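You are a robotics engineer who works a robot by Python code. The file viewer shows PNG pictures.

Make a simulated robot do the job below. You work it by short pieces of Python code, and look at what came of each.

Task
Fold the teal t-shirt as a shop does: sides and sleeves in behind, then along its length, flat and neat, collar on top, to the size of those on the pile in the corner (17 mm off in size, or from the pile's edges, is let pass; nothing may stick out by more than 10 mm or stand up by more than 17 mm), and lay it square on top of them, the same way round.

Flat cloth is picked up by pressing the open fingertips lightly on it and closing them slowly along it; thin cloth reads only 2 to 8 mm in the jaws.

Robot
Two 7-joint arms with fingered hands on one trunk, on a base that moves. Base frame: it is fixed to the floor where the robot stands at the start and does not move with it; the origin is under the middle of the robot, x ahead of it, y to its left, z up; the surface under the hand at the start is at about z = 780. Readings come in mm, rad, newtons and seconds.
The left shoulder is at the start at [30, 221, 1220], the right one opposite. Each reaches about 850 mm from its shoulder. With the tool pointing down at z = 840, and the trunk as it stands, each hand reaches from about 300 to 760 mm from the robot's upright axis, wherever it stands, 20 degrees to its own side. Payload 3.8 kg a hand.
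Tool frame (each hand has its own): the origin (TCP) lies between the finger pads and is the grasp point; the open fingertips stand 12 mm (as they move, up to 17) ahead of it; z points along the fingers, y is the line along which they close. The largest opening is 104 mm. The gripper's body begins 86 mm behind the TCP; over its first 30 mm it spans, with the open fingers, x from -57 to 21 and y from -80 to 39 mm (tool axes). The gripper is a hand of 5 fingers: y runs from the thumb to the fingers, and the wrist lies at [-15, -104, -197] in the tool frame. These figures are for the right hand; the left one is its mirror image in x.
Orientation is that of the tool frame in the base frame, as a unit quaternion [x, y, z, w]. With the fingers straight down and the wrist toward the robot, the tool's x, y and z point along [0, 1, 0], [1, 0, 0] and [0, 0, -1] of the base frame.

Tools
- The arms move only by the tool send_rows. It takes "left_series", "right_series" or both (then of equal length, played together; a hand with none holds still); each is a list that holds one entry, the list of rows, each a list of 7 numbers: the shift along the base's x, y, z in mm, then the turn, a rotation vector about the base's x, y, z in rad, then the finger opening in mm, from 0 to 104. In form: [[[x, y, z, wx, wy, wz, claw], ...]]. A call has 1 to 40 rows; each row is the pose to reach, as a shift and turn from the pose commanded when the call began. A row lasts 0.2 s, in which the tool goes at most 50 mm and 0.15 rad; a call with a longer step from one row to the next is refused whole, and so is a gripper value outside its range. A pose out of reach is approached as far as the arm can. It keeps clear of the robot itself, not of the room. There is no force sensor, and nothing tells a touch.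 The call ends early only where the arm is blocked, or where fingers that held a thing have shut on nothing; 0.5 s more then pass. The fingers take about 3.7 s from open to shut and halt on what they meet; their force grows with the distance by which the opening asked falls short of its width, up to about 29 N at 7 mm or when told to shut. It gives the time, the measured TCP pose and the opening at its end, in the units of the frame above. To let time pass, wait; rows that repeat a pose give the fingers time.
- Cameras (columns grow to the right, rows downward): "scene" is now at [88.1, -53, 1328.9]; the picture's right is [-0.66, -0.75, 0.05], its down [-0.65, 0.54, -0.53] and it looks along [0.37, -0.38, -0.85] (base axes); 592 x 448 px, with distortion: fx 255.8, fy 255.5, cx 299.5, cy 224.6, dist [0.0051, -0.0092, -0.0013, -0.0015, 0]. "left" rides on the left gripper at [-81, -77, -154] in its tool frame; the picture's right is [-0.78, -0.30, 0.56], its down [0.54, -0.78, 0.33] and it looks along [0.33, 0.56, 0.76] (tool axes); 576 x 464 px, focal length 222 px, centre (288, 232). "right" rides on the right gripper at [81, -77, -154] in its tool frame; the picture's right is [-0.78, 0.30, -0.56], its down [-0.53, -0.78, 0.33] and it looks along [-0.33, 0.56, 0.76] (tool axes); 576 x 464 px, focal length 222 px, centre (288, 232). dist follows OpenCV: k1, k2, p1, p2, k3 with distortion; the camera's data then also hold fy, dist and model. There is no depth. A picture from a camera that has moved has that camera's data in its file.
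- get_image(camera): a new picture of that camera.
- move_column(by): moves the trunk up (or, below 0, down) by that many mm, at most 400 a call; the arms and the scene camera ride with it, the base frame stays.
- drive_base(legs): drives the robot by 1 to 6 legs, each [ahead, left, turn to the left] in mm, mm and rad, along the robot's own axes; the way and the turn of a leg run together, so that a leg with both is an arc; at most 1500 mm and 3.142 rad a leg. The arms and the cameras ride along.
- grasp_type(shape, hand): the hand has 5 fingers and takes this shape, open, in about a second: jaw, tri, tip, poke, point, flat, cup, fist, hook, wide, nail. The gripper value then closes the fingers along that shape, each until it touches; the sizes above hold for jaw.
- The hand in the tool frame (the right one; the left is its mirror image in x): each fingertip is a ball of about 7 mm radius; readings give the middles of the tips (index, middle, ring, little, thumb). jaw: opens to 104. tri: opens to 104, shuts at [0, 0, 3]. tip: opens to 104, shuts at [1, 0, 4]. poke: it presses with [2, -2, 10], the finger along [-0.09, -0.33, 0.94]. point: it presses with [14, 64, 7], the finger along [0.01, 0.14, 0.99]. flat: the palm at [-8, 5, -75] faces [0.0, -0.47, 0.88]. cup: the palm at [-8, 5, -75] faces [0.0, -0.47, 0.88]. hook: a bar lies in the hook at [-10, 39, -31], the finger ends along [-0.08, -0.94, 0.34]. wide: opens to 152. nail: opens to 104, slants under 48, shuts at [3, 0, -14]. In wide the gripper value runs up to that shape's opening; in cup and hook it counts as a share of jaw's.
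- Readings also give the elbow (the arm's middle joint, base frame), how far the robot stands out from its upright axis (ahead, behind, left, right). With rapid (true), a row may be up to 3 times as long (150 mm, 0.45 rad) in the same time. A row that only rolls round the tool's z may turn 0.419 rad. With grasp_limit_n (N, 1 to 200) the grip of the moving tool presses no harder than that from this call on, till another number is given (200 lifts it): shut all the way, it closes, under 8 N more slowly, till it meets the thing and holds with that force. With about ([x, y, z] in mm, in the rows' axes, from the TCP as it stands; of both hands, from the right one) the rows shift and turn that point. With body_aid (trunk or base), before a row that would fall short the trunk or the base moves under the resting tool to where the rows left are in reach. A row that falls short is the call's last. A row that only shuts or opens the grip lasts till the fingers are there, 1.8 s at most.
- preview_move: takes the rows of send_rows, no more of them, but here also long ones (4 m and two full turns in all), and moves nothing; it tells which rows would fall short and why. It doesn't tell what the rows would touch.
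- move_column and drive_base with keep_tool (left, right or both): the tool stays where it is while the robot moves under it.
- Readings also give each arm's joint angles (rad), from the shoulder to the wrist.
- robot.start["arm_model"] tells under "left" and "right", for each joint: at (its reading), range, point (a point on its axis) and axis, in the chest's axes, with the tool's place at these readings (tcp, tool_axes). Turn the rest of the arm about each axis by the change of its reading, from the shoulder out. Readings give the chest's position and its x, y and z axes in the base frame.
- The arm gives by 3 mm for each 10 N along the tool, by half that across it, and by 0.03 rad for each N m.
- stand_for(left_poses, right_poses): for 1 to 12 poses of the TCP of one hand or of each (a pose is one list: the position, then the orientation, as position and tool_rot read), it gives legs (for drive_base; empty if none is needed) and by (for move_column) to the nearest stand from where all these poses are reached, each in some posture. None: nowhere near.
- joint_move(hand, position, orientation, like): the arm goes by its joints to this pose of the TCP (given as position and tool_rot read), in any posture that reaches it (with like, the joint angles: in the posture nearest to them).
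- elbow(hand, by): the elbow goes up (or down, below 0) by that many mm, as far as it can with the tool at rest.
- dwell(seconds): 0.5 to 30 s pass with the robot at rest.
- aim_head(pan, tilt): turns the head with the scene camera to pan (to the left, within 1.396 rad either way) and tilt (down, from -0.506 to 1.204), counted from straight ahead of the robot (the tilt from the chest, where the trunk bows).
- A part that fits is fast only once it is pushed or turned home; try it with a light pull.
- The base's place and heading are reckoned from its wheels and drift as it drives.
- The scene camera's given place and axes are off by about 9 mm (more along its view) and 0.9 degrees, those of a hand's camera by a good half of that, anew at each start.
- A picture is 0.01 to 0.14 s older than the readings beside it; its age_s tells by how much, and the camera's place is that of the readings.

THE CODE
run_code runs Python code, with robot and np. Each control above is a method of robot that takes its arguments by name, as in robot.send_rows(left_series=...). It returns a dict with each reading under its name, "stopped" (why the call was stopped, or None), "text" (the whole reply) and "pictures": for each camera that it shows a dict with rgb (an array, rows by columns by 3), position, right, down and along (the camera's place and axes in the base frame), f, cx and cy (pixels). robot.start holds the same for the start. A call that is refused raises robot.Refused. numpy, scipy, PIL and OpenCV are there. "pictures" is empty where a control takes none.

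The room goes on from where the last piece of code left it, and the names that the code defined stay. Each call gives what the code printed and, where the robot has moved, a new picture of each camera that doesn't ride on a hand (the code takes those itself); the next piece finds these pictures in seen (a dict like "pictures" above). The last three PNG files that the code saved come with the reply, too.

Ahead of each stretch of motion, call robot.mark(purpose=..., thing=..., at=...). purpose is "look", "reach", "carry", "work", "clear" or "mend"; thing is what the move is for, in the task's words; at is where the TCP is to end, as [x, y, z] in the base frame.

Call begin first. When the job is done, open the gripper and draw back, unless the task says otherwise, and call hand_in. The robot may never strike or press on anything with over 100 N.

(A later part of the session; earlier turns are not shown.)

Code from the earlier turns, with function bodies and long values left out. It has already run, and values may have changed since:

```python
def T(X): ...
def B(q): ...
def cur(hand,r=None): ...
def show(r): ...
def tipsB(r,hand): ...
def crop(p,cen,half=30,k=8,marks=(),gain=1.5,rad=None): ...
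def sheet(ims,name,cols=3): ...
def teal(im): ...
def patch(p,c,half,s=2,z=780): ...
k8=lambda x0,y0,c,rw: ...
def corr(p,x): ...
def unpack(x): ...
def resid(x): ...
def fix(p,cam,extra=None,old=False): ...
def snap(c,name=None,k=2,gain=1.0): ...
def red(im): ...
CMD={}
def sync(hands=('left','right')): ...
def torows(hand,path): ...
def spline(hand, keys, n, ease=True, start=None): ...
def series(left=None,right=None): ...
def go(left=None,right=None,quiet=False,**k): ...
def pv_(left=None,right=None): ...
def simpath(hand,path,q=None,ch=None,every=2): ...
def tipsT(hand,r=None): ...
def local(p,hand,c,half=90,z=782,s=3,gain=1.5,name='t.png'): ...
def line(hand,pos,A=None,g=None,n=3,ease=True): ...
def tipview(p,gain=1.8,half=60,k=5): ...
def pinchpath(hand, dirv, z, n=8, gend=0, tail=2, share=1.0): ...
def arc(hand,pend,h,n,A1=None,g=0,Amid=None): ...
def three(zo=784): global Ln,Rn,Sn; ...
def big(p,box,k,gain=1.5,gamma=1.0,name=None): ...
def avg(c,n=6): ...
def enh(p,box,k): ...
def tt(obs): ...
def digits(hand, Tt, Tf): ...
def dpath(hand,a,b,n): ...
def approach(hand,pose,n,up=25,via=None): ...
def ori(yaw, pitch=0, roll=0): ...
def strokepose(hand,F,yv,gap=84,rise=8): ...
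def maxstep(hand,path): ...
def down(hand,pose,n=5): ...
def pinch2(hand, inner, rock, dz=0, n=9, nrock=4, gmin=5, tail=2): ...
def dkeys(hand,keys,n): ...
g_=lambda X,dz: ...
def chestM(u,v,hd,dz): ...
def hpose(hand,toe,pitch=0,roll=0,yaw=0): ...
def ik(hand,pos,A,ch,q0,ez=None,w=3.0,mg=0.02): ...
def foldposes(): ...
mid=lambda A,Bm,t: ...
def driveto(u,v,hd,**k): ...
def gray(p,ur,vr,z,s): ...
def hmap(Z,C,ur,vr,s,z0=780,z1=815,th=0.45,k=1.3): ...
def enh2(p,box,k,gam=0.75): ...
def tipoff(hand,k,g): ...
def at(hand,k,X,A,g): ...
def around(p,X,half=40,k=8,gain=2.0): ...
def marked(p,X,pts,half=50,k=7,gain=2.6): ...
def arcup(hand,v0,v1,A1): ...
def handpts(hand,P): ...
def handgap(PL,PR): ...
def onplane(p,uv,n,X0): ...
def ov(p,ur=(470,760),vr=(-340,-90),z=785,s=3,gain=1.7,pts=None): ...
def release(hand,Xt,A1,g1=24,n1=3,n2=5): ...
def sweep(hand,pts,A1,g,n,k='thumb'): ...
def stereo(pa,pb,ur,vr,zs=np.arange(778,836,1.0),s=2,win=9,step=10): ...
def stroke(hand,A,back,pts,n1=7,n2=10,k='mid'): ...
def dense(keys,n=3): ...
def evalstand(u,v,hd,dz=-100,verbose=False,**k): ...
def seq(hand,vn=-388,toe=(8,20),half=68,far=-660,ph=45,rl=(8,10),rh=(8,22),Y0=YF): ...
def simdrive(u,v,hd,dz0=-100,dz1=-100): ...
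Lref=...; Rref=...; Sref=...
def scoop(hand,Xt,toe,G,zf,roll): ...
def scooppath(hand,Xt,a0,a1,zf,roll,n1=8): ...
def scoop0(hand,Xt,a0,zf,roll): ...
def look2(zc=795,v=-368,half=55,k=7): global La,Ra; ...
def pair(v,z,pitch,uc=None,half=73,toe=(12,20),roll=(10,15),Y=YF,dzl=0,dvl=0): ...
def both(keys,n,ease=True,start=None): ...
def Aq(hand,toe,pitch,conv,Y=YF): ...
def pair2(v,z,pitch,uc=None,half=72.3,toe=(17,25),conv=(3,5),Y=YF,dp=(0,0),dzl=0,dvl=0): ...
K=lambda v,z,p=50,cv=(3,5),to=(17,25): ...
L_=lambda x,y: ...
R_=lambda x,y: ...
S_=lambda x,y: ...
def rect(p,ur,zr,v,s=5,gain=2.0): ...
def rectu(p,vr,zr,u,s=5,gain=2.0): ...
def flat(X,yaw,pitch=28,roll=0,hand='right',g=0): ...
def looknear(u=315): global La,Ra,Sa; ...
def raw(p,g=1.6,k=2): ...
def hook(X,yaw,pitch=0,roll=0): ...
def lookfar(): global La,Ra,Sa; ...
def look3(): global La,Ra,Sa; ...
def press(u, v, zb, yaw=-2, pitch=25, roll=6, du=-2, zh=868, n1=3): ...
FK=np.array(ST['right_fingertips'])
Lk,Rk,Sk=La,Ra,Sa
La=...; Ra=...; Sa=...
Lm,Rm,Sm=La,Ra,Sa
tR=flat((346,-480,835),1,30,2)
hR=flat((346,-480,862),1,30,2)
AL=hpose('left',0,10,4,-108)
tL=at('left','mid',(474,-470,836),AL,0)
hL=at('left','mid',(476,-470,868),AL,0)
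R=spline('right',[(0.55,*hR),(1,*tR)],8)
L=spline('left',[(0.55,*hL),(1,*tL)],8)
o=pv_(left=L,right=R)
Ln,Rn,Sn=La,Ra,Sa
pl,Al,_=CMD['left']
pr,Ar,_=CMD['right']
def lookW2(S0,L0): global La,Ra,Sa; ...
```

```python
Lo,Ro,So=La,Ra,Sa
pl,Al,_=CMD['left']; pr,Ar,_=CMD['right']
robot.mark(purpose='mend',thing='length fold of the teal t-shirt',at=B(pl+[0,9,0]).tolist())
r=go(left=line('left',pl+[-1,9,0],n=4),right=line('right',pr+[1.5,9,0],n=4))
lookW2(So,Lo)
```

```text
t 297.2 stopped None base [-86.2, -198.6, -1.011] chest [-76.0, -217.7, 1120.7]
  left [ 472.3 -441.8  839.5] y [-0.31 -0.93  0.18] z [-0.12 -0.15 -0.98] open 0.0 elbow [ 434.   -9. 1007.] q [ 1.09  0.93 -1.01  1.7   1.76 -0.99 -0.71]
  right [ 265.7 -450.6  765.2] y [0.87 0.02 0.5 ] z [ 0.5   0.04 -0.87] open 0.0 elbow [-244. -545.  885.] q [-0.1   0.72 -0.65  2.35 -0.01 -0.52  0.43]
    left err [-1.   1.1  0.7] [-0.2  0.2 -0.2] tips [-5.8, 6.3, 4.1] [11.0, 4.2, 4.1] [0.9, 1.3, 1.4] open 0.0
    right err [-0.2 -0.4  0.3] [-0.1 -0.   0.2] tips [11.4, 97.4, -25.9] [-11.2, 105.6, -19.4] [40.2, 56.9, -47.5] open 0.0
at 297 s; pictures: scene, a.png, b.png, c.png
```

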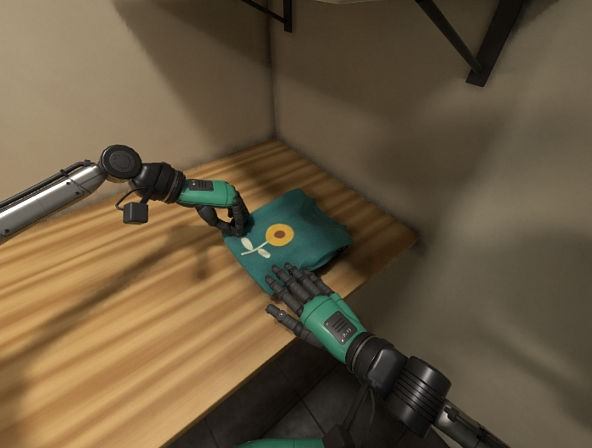

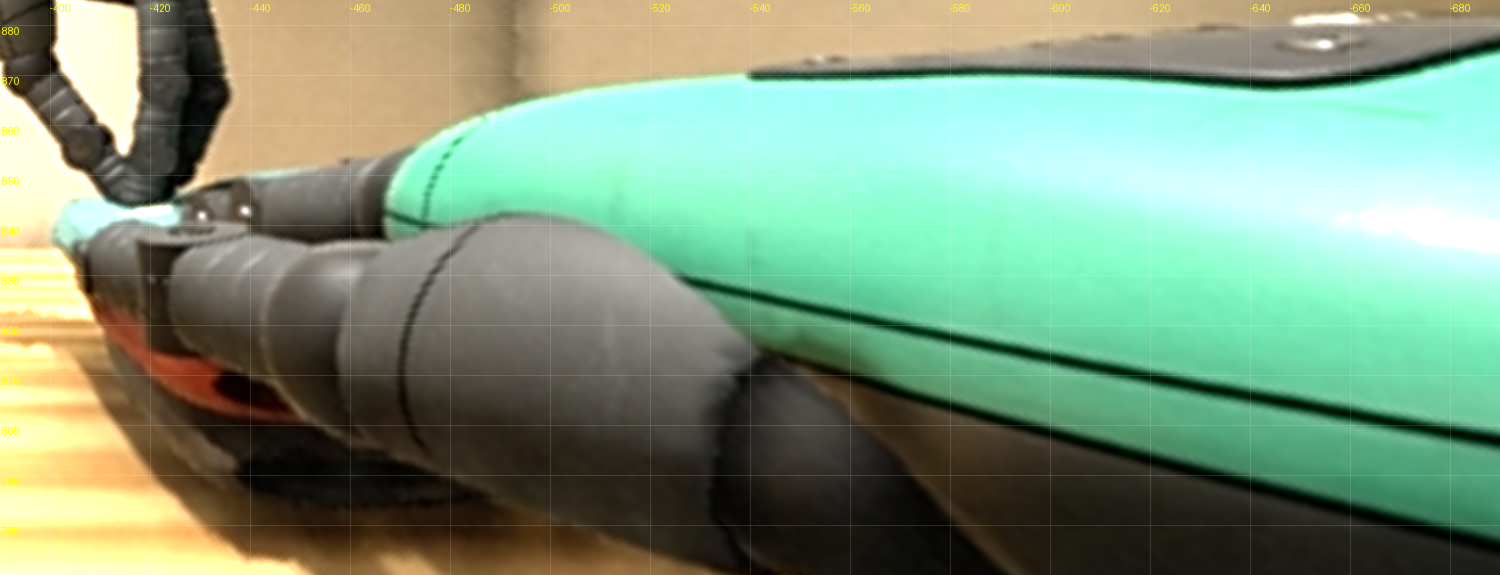

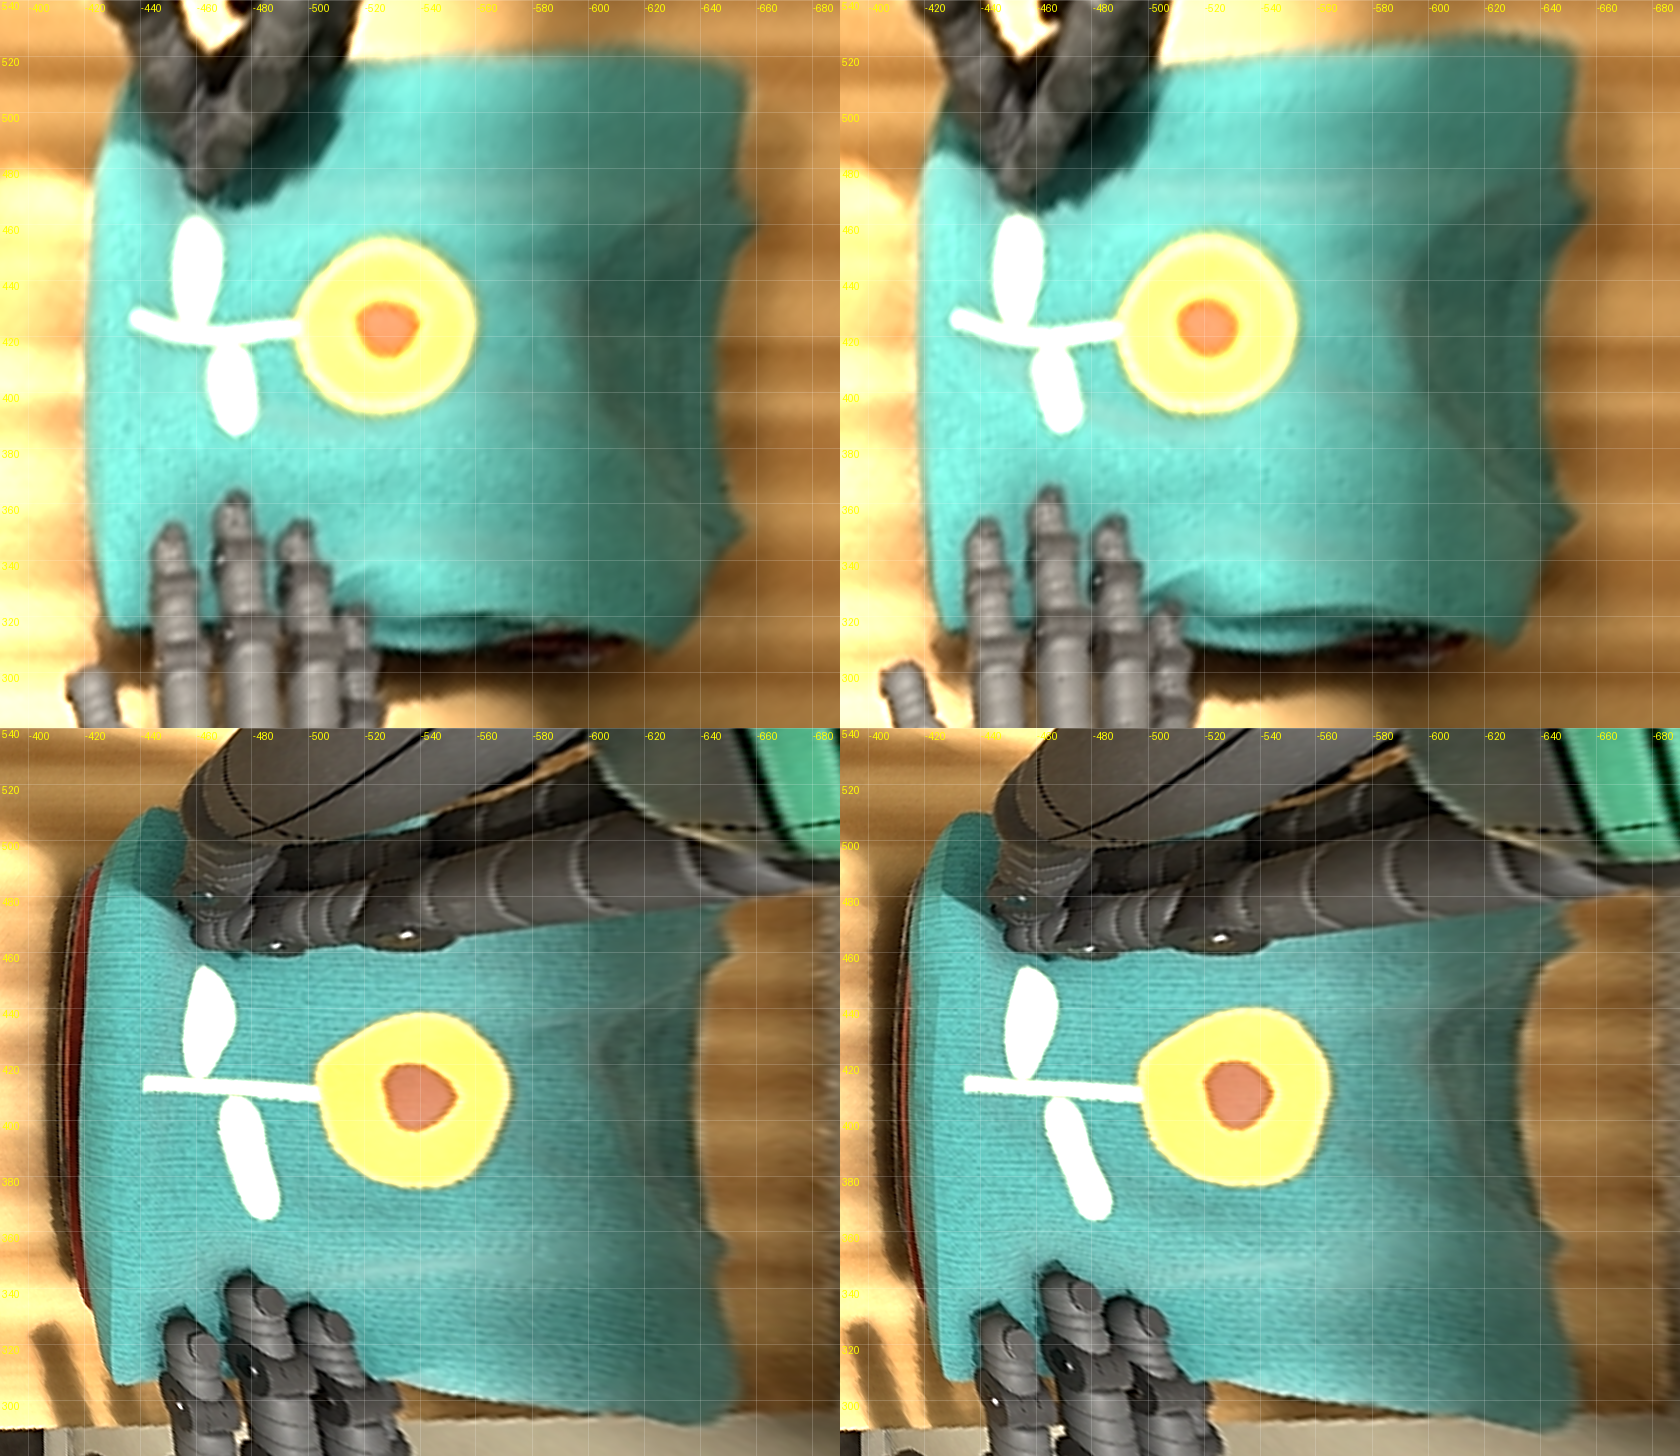

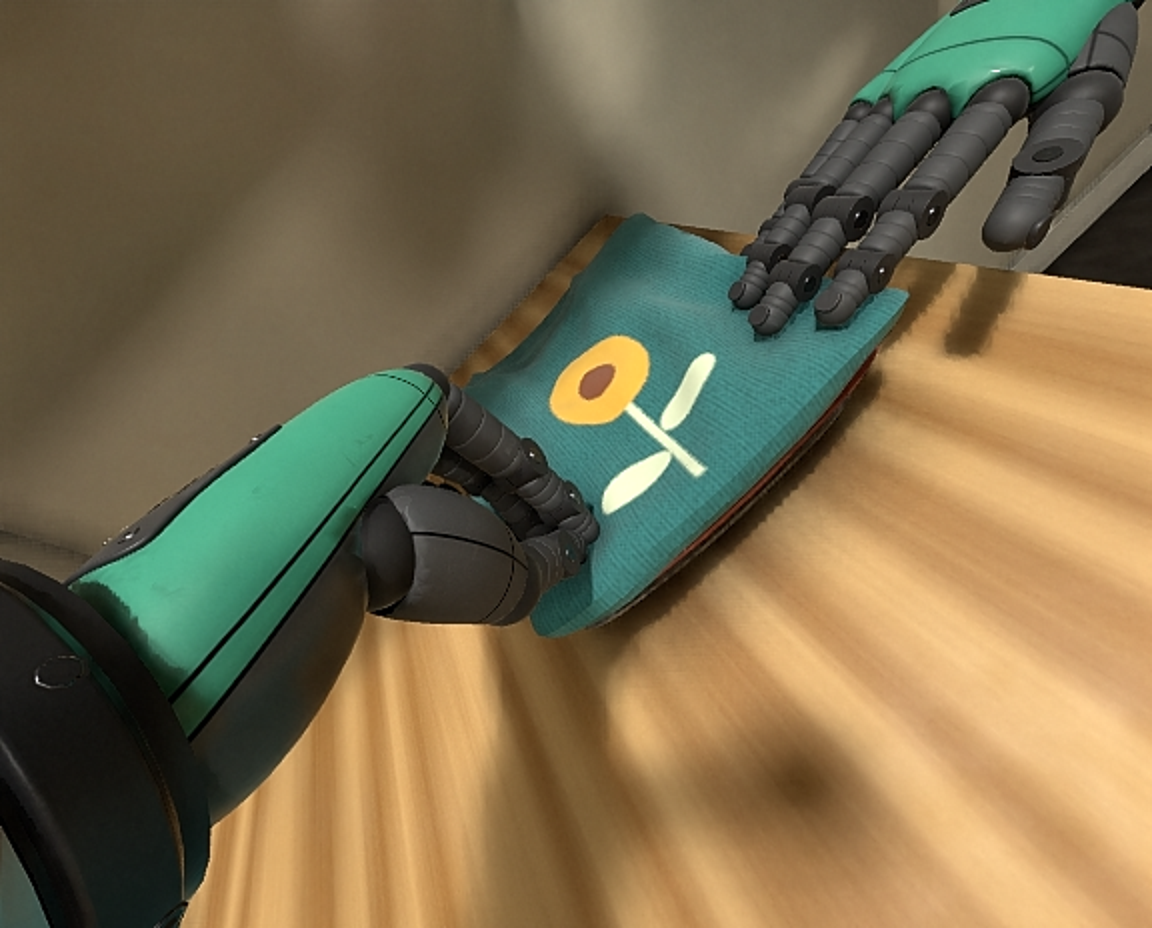

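```python
Lp,Rp,Sp=La,Ra,Sa
pl,Al,_=CMD['left']; pr,Ar,_=CMD['right']
tL=(np.array([520,-500,898.]),hpose('left',0,12,4,-110),0)
tR=flat((335,-560,880),2,26,4)
L=spline('left',[(0.4,pl+[0,0,30],Al,0),(1,*tL)],8); R=spline('right',[(0.4,pr+[0,0,30],Ar,0),(1,*tR)],8)
print(maxstep('right',R),maxstep('left',L),[round(handgap(a,b)) for a,b in zip(L,R)]); o=pv_(left=L,right=R)
robot.mark(purpose='mend',thing='collar end of the teal t-shirt',at=B(tR[0]).tolist())
r=go(left=L,right=R)
lookW2(Sm,Lm); print(T(np.array(Ra['position'])),T(np.array(La['position'])))
```

```text
(np.float64(29.0), 0.021) (np.float64(21.5), 0.013) [189, 189, 189, 191, 202, 220, 239, 253]
every row is in reach
left fingertips at the last pose, as now bent (base frame): [[308.0, -648.0, 897.0], [322.0, -657.0, 895.0], [338.0, -665.0, 897.0], [351.0, -675.0, 908.0], [317.0, -648.0, 898.0]]
right fingertips at the last pose, as now bent (base frame): [[121.0, -615.0, 884.0], [124.0, -640.0, 879.0], [109.0, -658.0, 879.0], [78.0, -671.0, 875.0], [84.0, -576.0, 886.0]]
t 299.5 stopped None base [-86.2, -198.6, -1.011] chest [-75.7, -217.7, 1120.5]
  left [ 519.2 -499.2  898.6] y [-0.33 -0.92  0.21] z [-0.14 -0.17 -0.98] open 0.0 elbow [ 449.  -82. 1023.] q [ 1.29  0.7  -1.    1.37  1.81 -1.15 -0.79]
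  right [ 248.  -549.8  817. ] y [0.9  0.03 0.44] z [ 0.44  0.09 -0.89] open 0.0 elbow [-253. -644.  984.] q [ 0.09  1.16 -0.48  2.39  0.55 -0.44  0.45]
    left err [-0.8  0.8  0.6] [-0.1  0.1  0. ] tips [-6.9, 5.5, 3.9] [11.0, 4.2, 4.1] [0.5, -2.6, 2.3] open 0.0
    right err [-0.4  0.3  0.9] [ 0.1 -0.2 -0. ] tips [11.4, 97.4, -25.9] [-11.2, 105.6, -19.4] [40.2, 56.9, -47.5] open 0.0
[ 106.53119995 -483.36805156  923.45435909] [ 490.34269112 -376.34725877 1034.13061753]
at 300 s; pictures: scene, a.png, b.png, c.png
```

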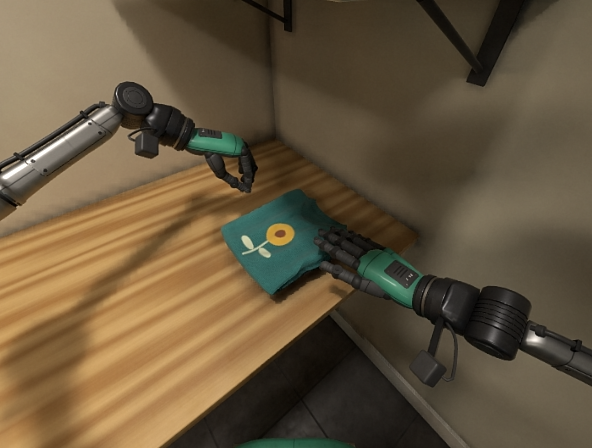

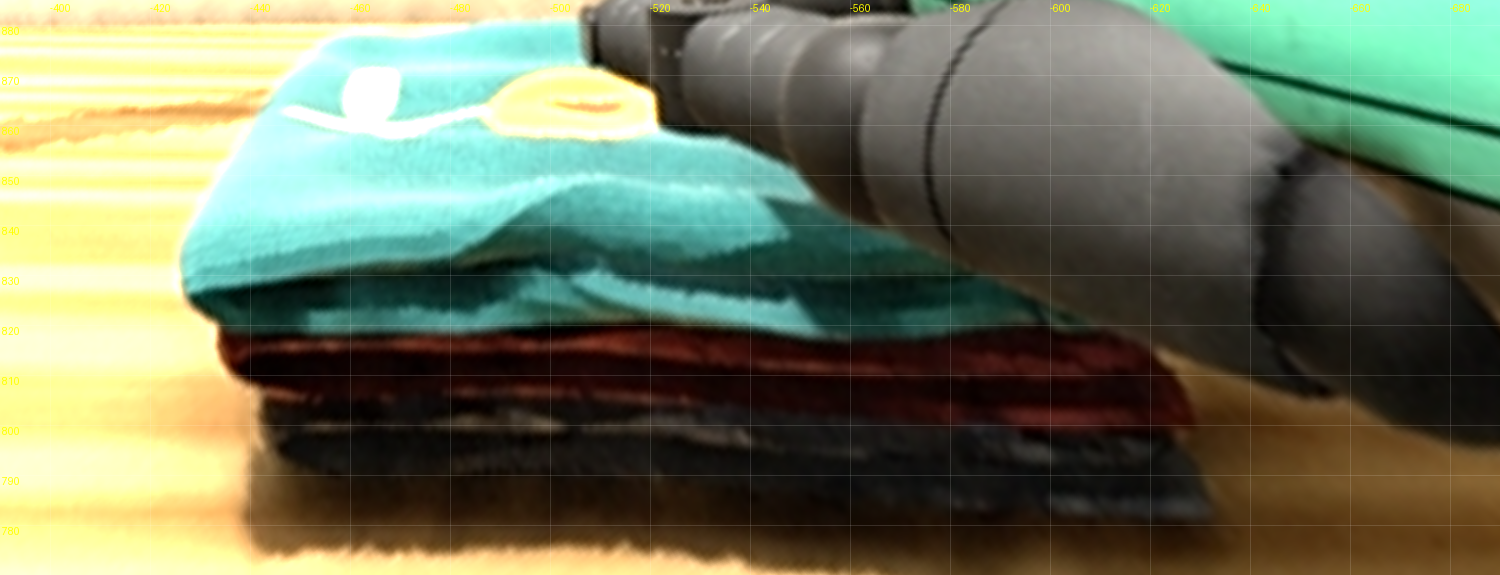

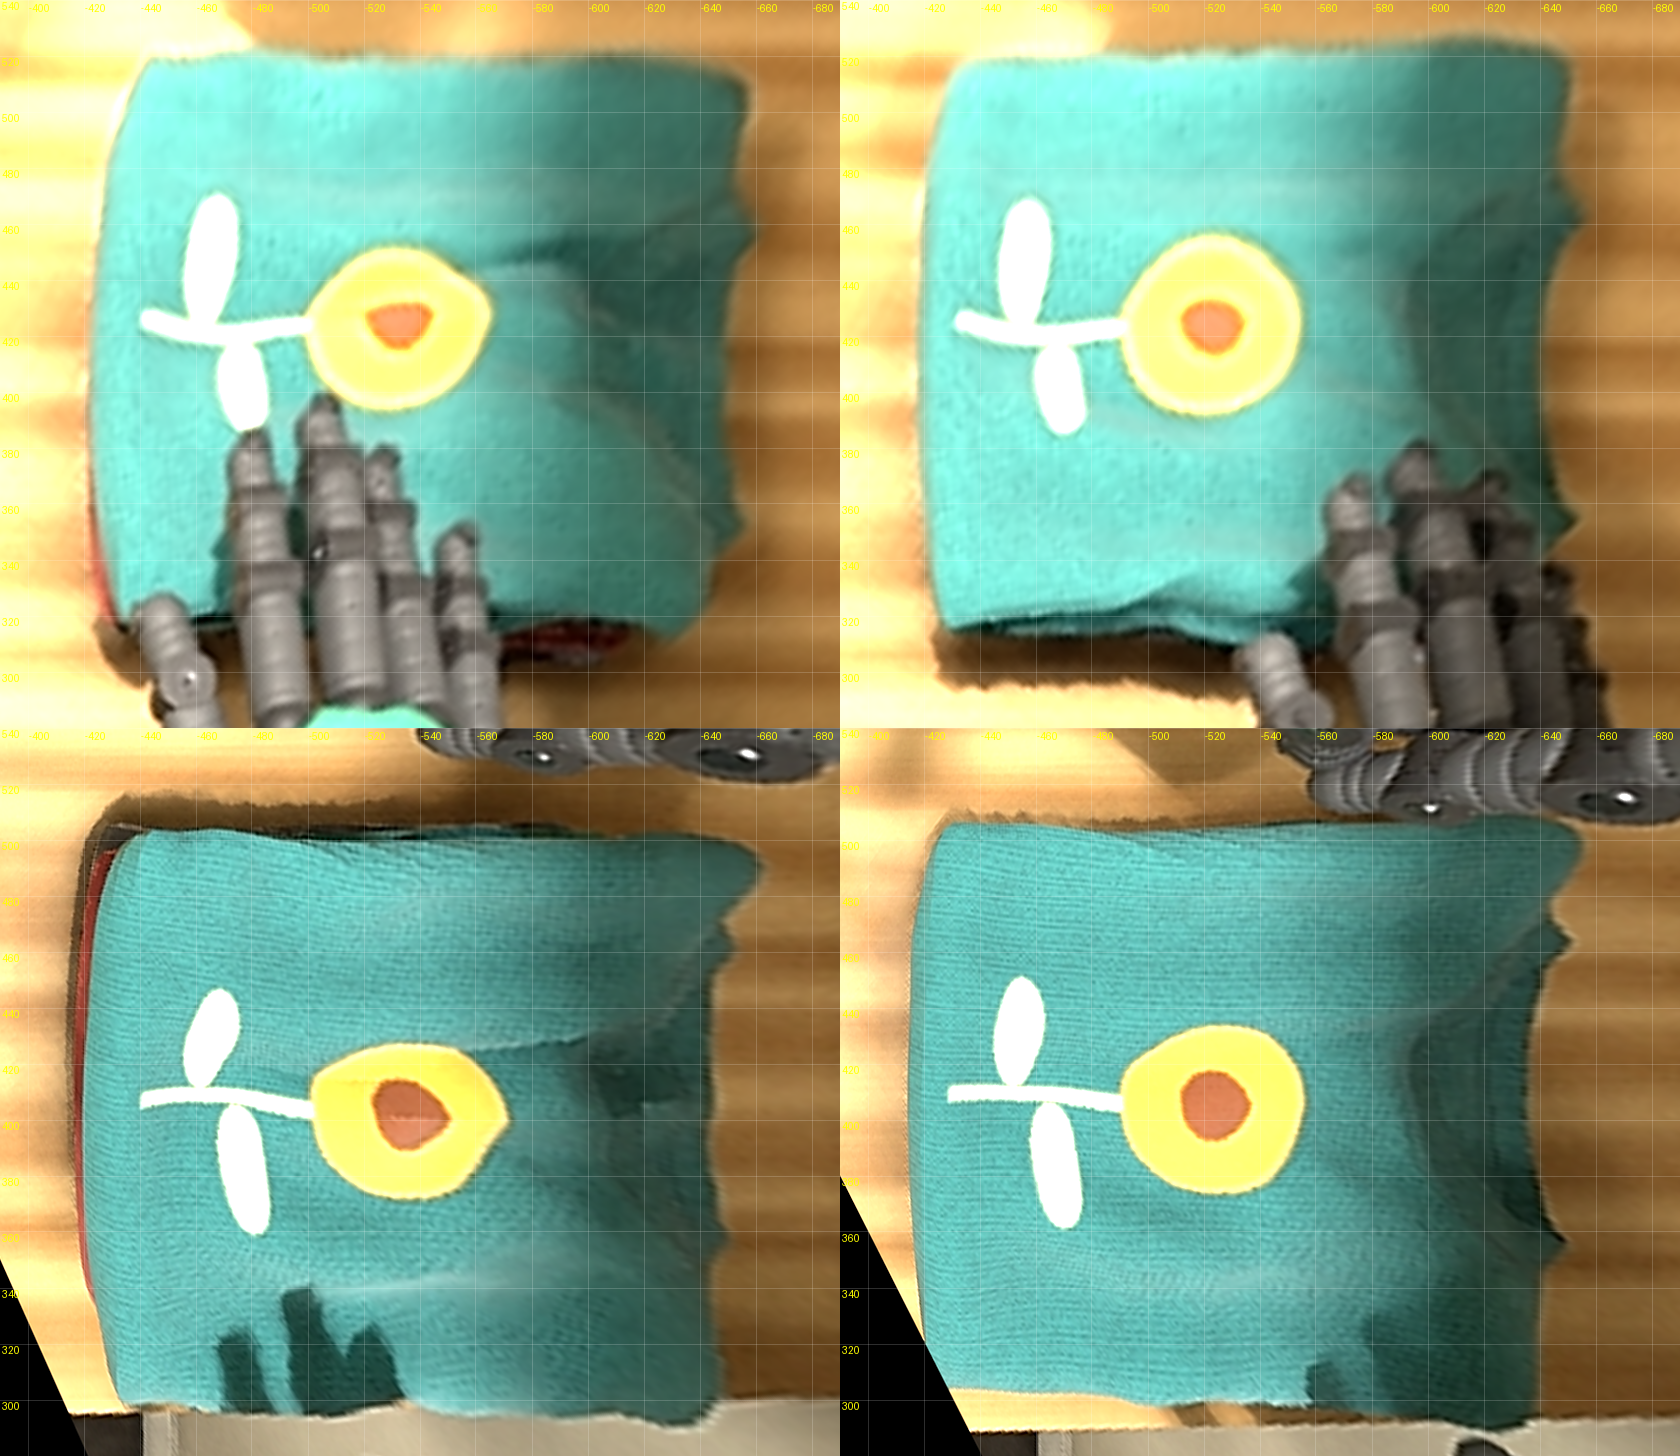

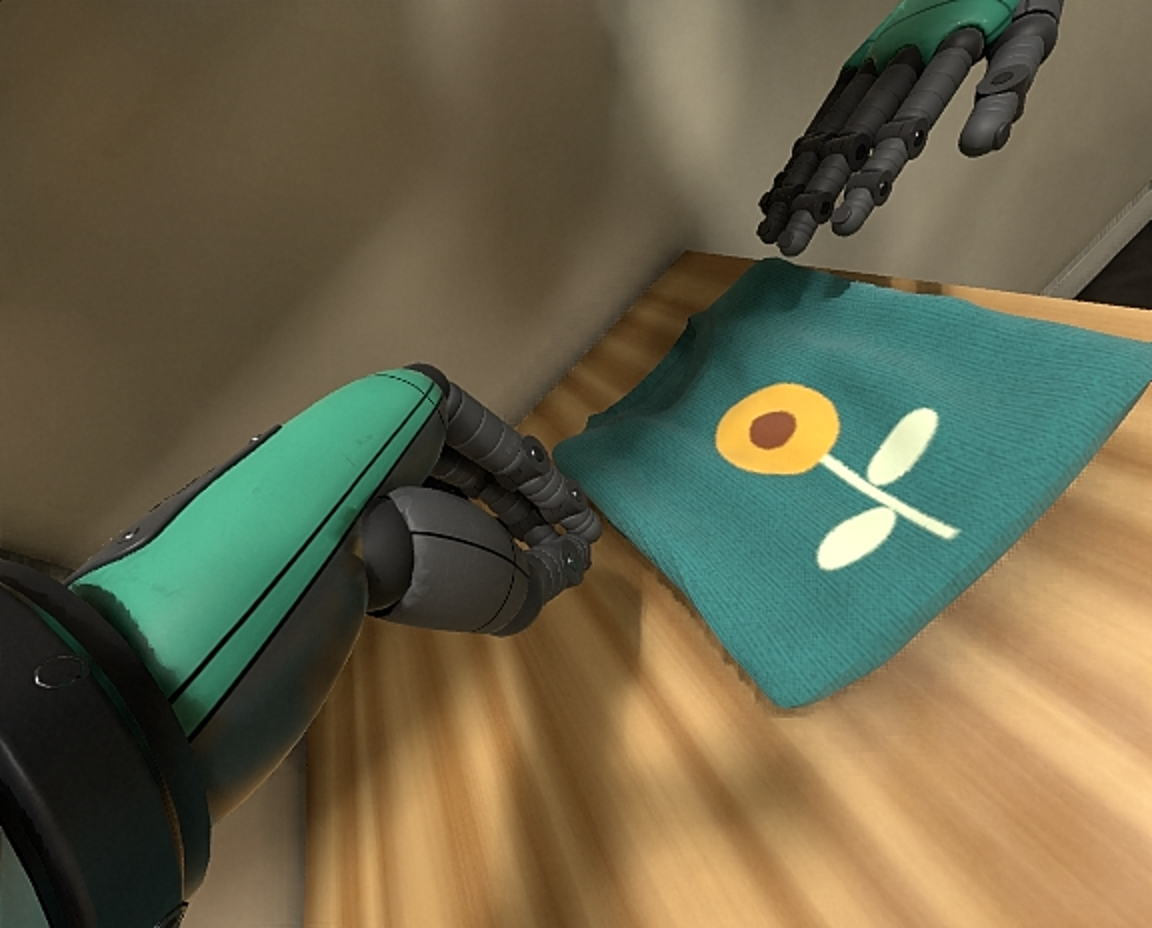

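```python
Lq,Rq,Sq=La,Ra,Sa
tR=flat((338,-598,835.5),4,29,2); hR=flat((337,-596,862),4,29,2)
AL=hpose('left',0,10,4,-108)
tL=at('left','mid',(478,-608,837),AL,0); hL=at('left','mid',(481,-602,870),AL,0)
R=spline('right',[(0.6,*hR),(1,*tR)],9); L=spline('left',[(0.6,*hL),(1,*tL)],9)
print((FK@tR[1].T+tR[0]).round())
print(maxstep('right',R),maxstep('left',L),[round(handgap(a,b)) for a,b in zip(L,R)]); q=simpath('right',R,every=3); o=pv_(left=L,right=R)
if 'every row is in reach' in o['text']:
    robot.mark(purpose='mend',thing='shoulders of the teal t-shirt',at=B(tL[0]).tolist())
    r=go(left=L,right=R); print(tipsT('right').round(1)); print(tipsT('left').round(1))
    lookW2(Sq,Lq)
```

```text
[[ 326. -576.  835.]
 [ 338. -598.  836.]
 [ 331. -620.  834.]
 [ 307. -644.  833.]
 [ 278. -551.  837.]]
(np.float64(10.8), 0.015) (np.float64(25.4), 0.011) [244, 233, 222, 214, 209, 207, 205, 205, 204]
2 [ 0.15  1.21 -0.53  2.3   0.62 -0.32  0.38] 0.0 elbow [-250. -653.  996.] wrist [  70. -611.  933.] clr 107
5 [ 0.18  1.21 -0.6   2.21  0.64 -0.22  0.32] 0.0 elbow [-247. -654.  994.] wrist [  70. -625.  909.] clr 106
8 [ 0.19  1.17 -0.64  2.16  0.63 -0.19  0.29] 0.0 elbow [-244. -650.  984.] wrist [  70. -626.  888.] clr 110
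every row is in reach
left fingertips at the last pose, as now bent (base frame): [[234.0, -727.0, 838.0], [249.0, -737.0, 837.0], [263.0, -747.0, 840.0], [276.0, -757.0, 851.0], [246.0, -725.0, 839.0]]
right fingertips at the last pose, as now bent (base frame): [[110.0, -652.0, 838.0], [114.0, -677.0, 835.0], [99.0, -696.0, 835.0], [68.0, -710.0, 830.0], [73.0, -613.0, 837.0]]
t 301.8 stopped None base [-86.2, -198.6, -1.011] chest [-75.7, -218.1, 1119.8]
  left [ 477.6 -598.9  841.3] y [-0.31 -0.93  0.18] z [-0.12 -0.14 -0.98] open 0.0 elbow [ 430. -170. 1008.] q [ 1.32  0.4  -1.12  1.13  1.67 -1.02 -0.74]
  right [ 254.8 -591.8  767.8] y [0.87 0.06 0.48] z [ 0.48  0.06 -0.87] open 0.0 elbow [-245. -650.  983.] q [ 0.18  1.17 -0.63  2.17  0.62 -0.19  0.29]
    left err [-0.7  1.1  1.5] [-0.1  0.1 -0.3] tips [-7.1, 5.3, 3.5] [11.7, 2.8, 3.4] [0.4, 0.8, -0.2] open 0.0
    right err [-0.1 -0.2  1. ] [-0.3  0.  -0. ] tips [11.4, 97.4, -25.9] [-11.0, 106.2, -19.2] [40.2, 56.9, -47.5] open 0.0
[[ 326.3 -575.9  837.9]
 [ 339.1 -597.3  835.8]
 [ 331.1 -619.5  836.1]
 [ 307.4 -642.5  830.6]
 [ 278.1 -551.2  837.9]]
[[ 468.9 -602.   839.3]
 [ 487.4 -605.8  837.6]
 [ 503.4 -607.9  839.1]
 [ 518.8 -612.5  849.9]
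 [ 477.8 -599.7  841.6]]
at 302 s; pictures: scene, a.png, b.png, c.png
```

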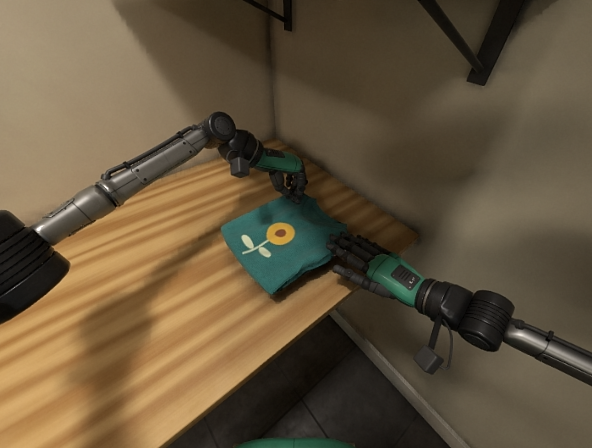

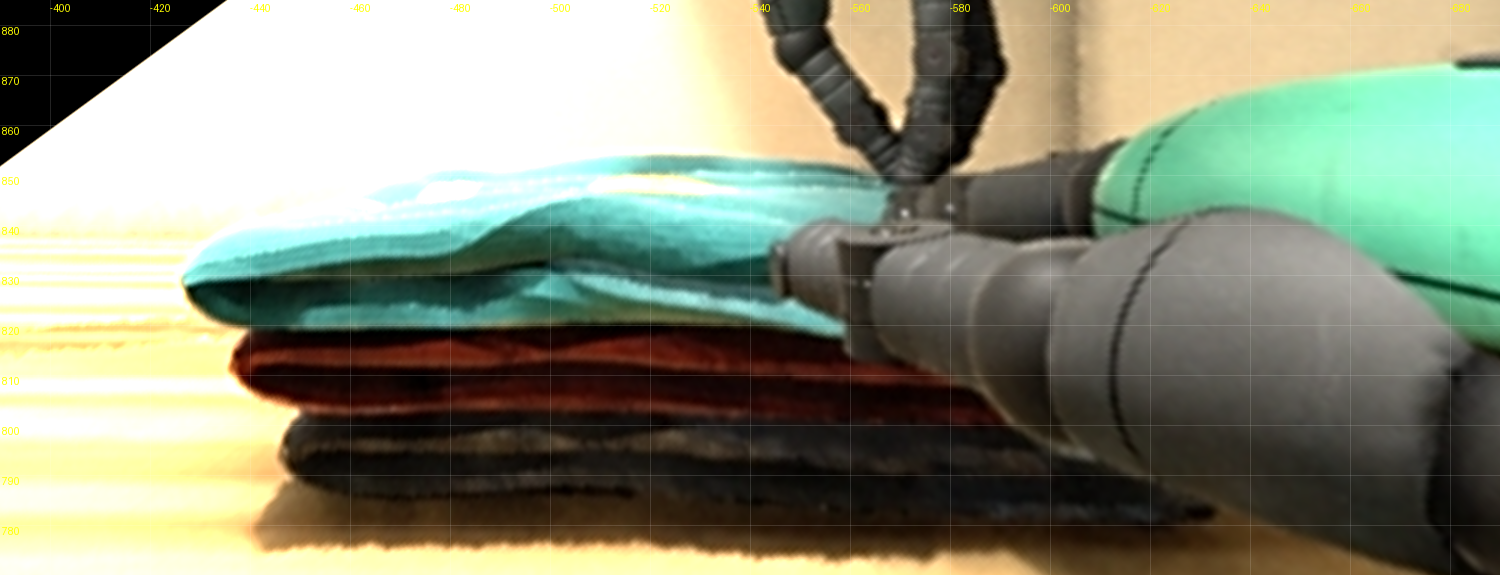

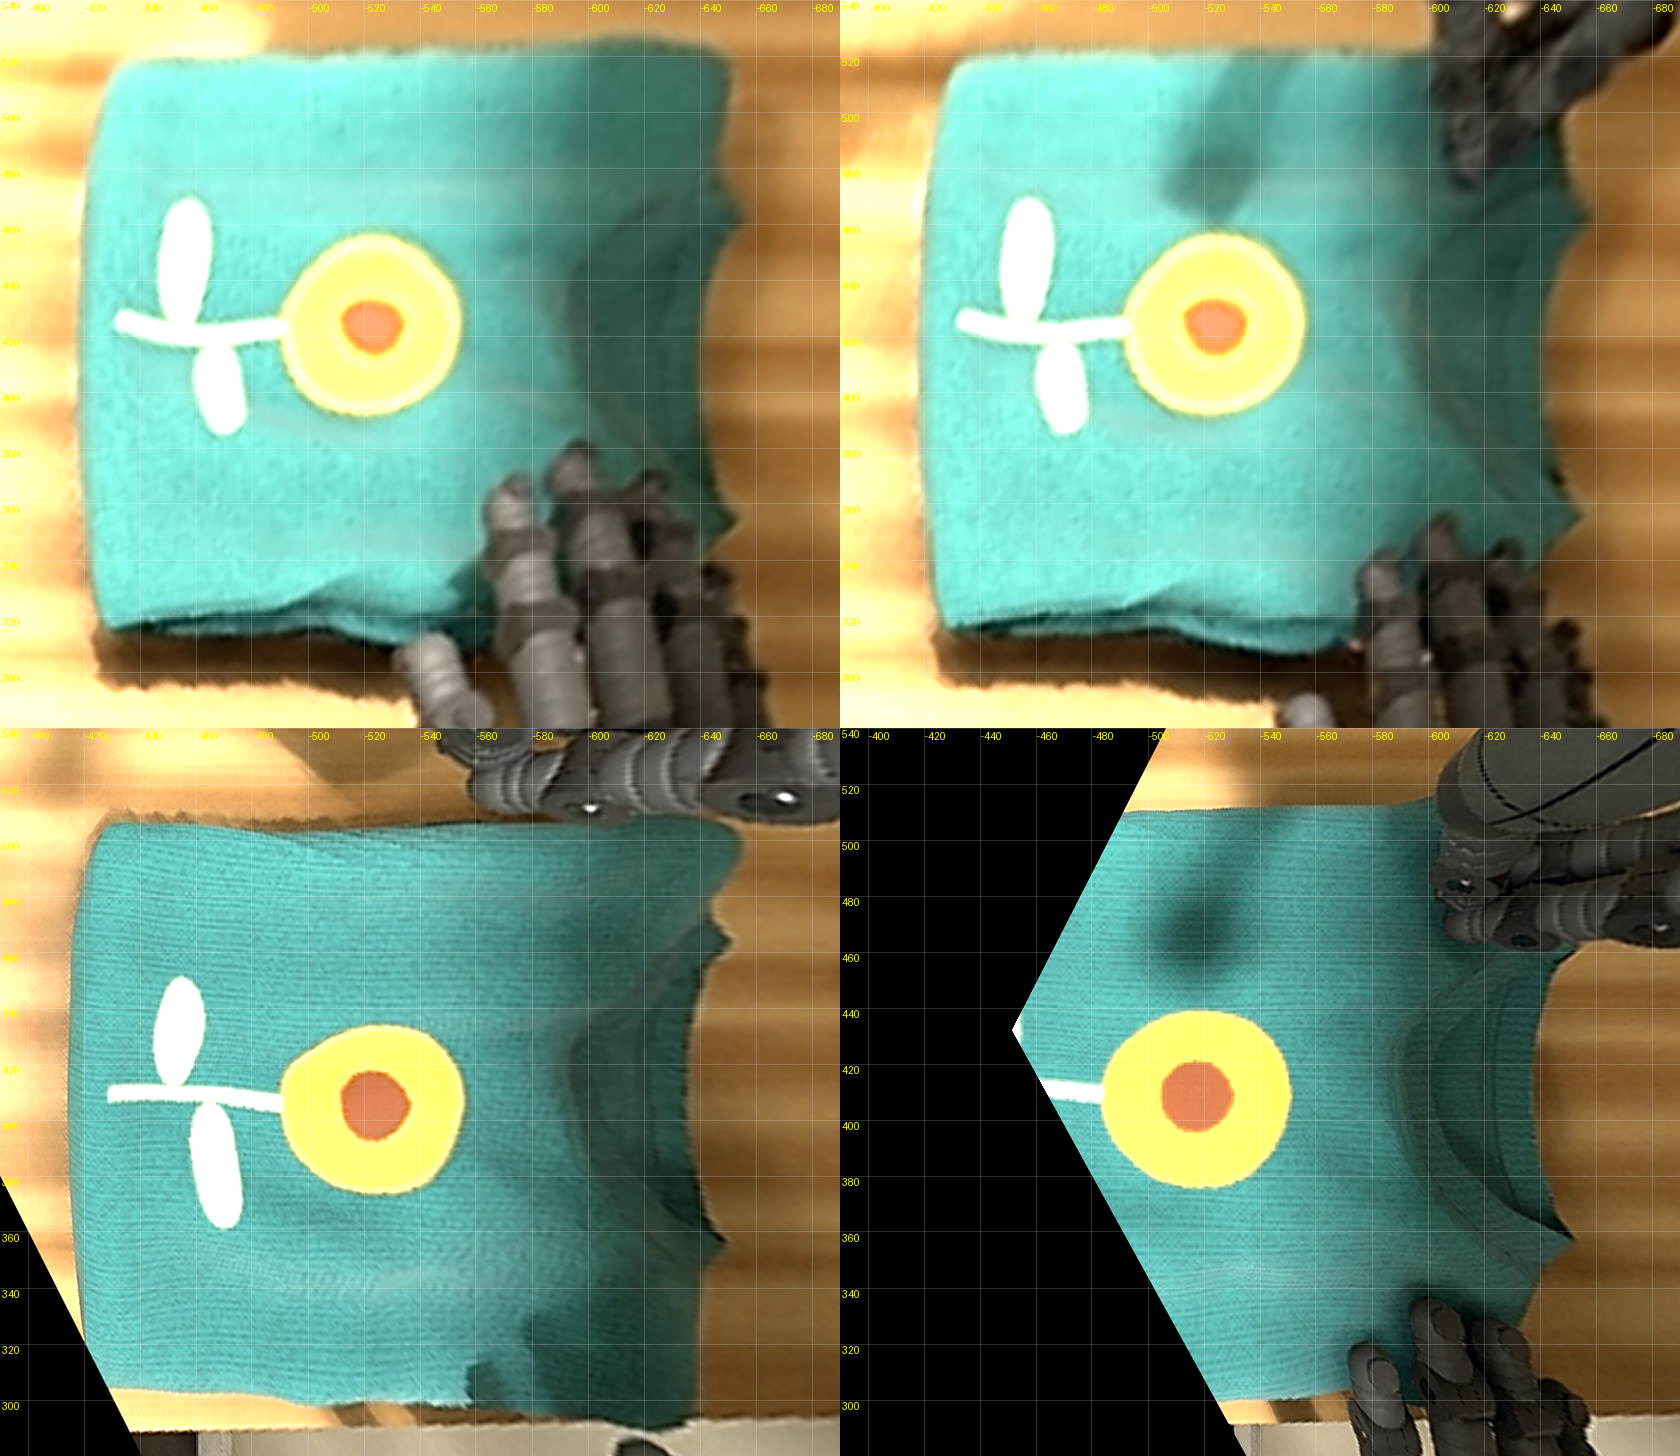

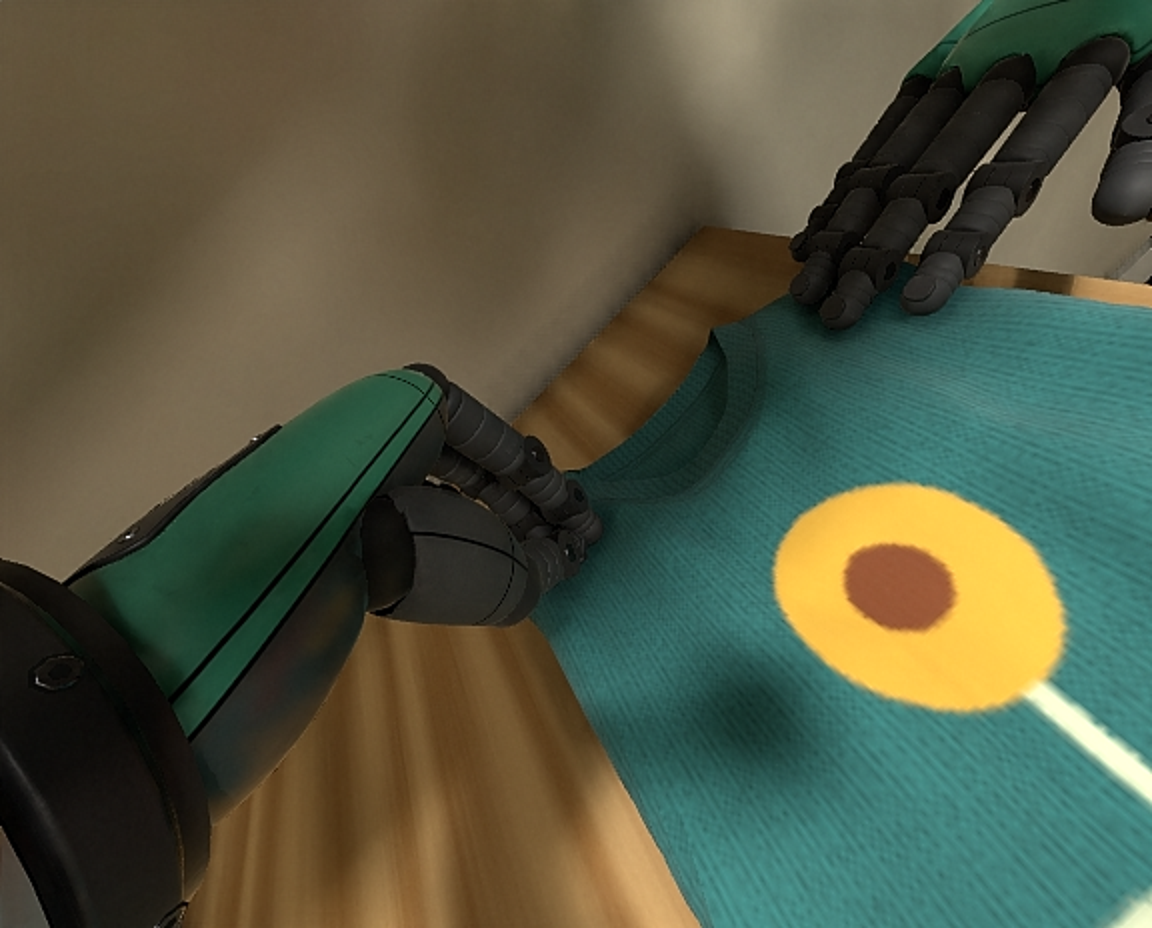

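```python
Lr,Rr,Sr=La,Ra,Sa
pl,Al,_=CMD['left']; pr,Ar,_=CMD['right']
R=[(pr+[0,0,-2.5],Ar,0)]; R+=spline('right',[(1,pr+[8,11,-2.5],Ar,0)],5,start=R[0])
L=[(pl,Al,0)]; L+=spline('left',[(1,pl+[-8,11,0.5],Al,0)],5)
robot.mark(purpose='mend',thing='shoulders of the teal t-shirt',at=B(L[-1][0]).tolist())
r=go(left=L,right=R); lookW2(Sr,Lr)
```

```text
t 303.5 stopped None base [-86.2, -198.6, -1.011] chest [-75.8, -218.3, 1119.8]
  left [ 469.6 -588.   841.2] y [-0.31 -0.93  0.18] z [-0.12 -0.14 -0.98] open 0.0 elbow [ 433. -155. 1005.] q [ 1.3   0.45 -1.12  1.22  1.66 -1.   -0.7 ]
  right [ 262.3 -580.7  765.7] y [0.87 0.06 0.49] z [ 0.49  0.07 -0.87] open 96.0 elbow [-241. -642.  967.] q [ 0.17  1.11 -0.62  2.17  0.59 -0.23  0.29]
    left err [-0.6  0.9  0.9] [-0.1  0.1 -0.3] tips [-6.1, 6.4, 4.1] [12.5, 4.0, 4.2] [2.5, 2.5, 0.7] open 0.0
    right err [-0.5 -0.1  1.4] [-0.1 -0.4 -0.3] tips [12.0, 96.2, -24.3] [-10.5, 105.7, -19.0] [40.2, 56.9, -47.5] open 96.0
at 304 s; pictures: scene, a.png, b.png, c.png
```

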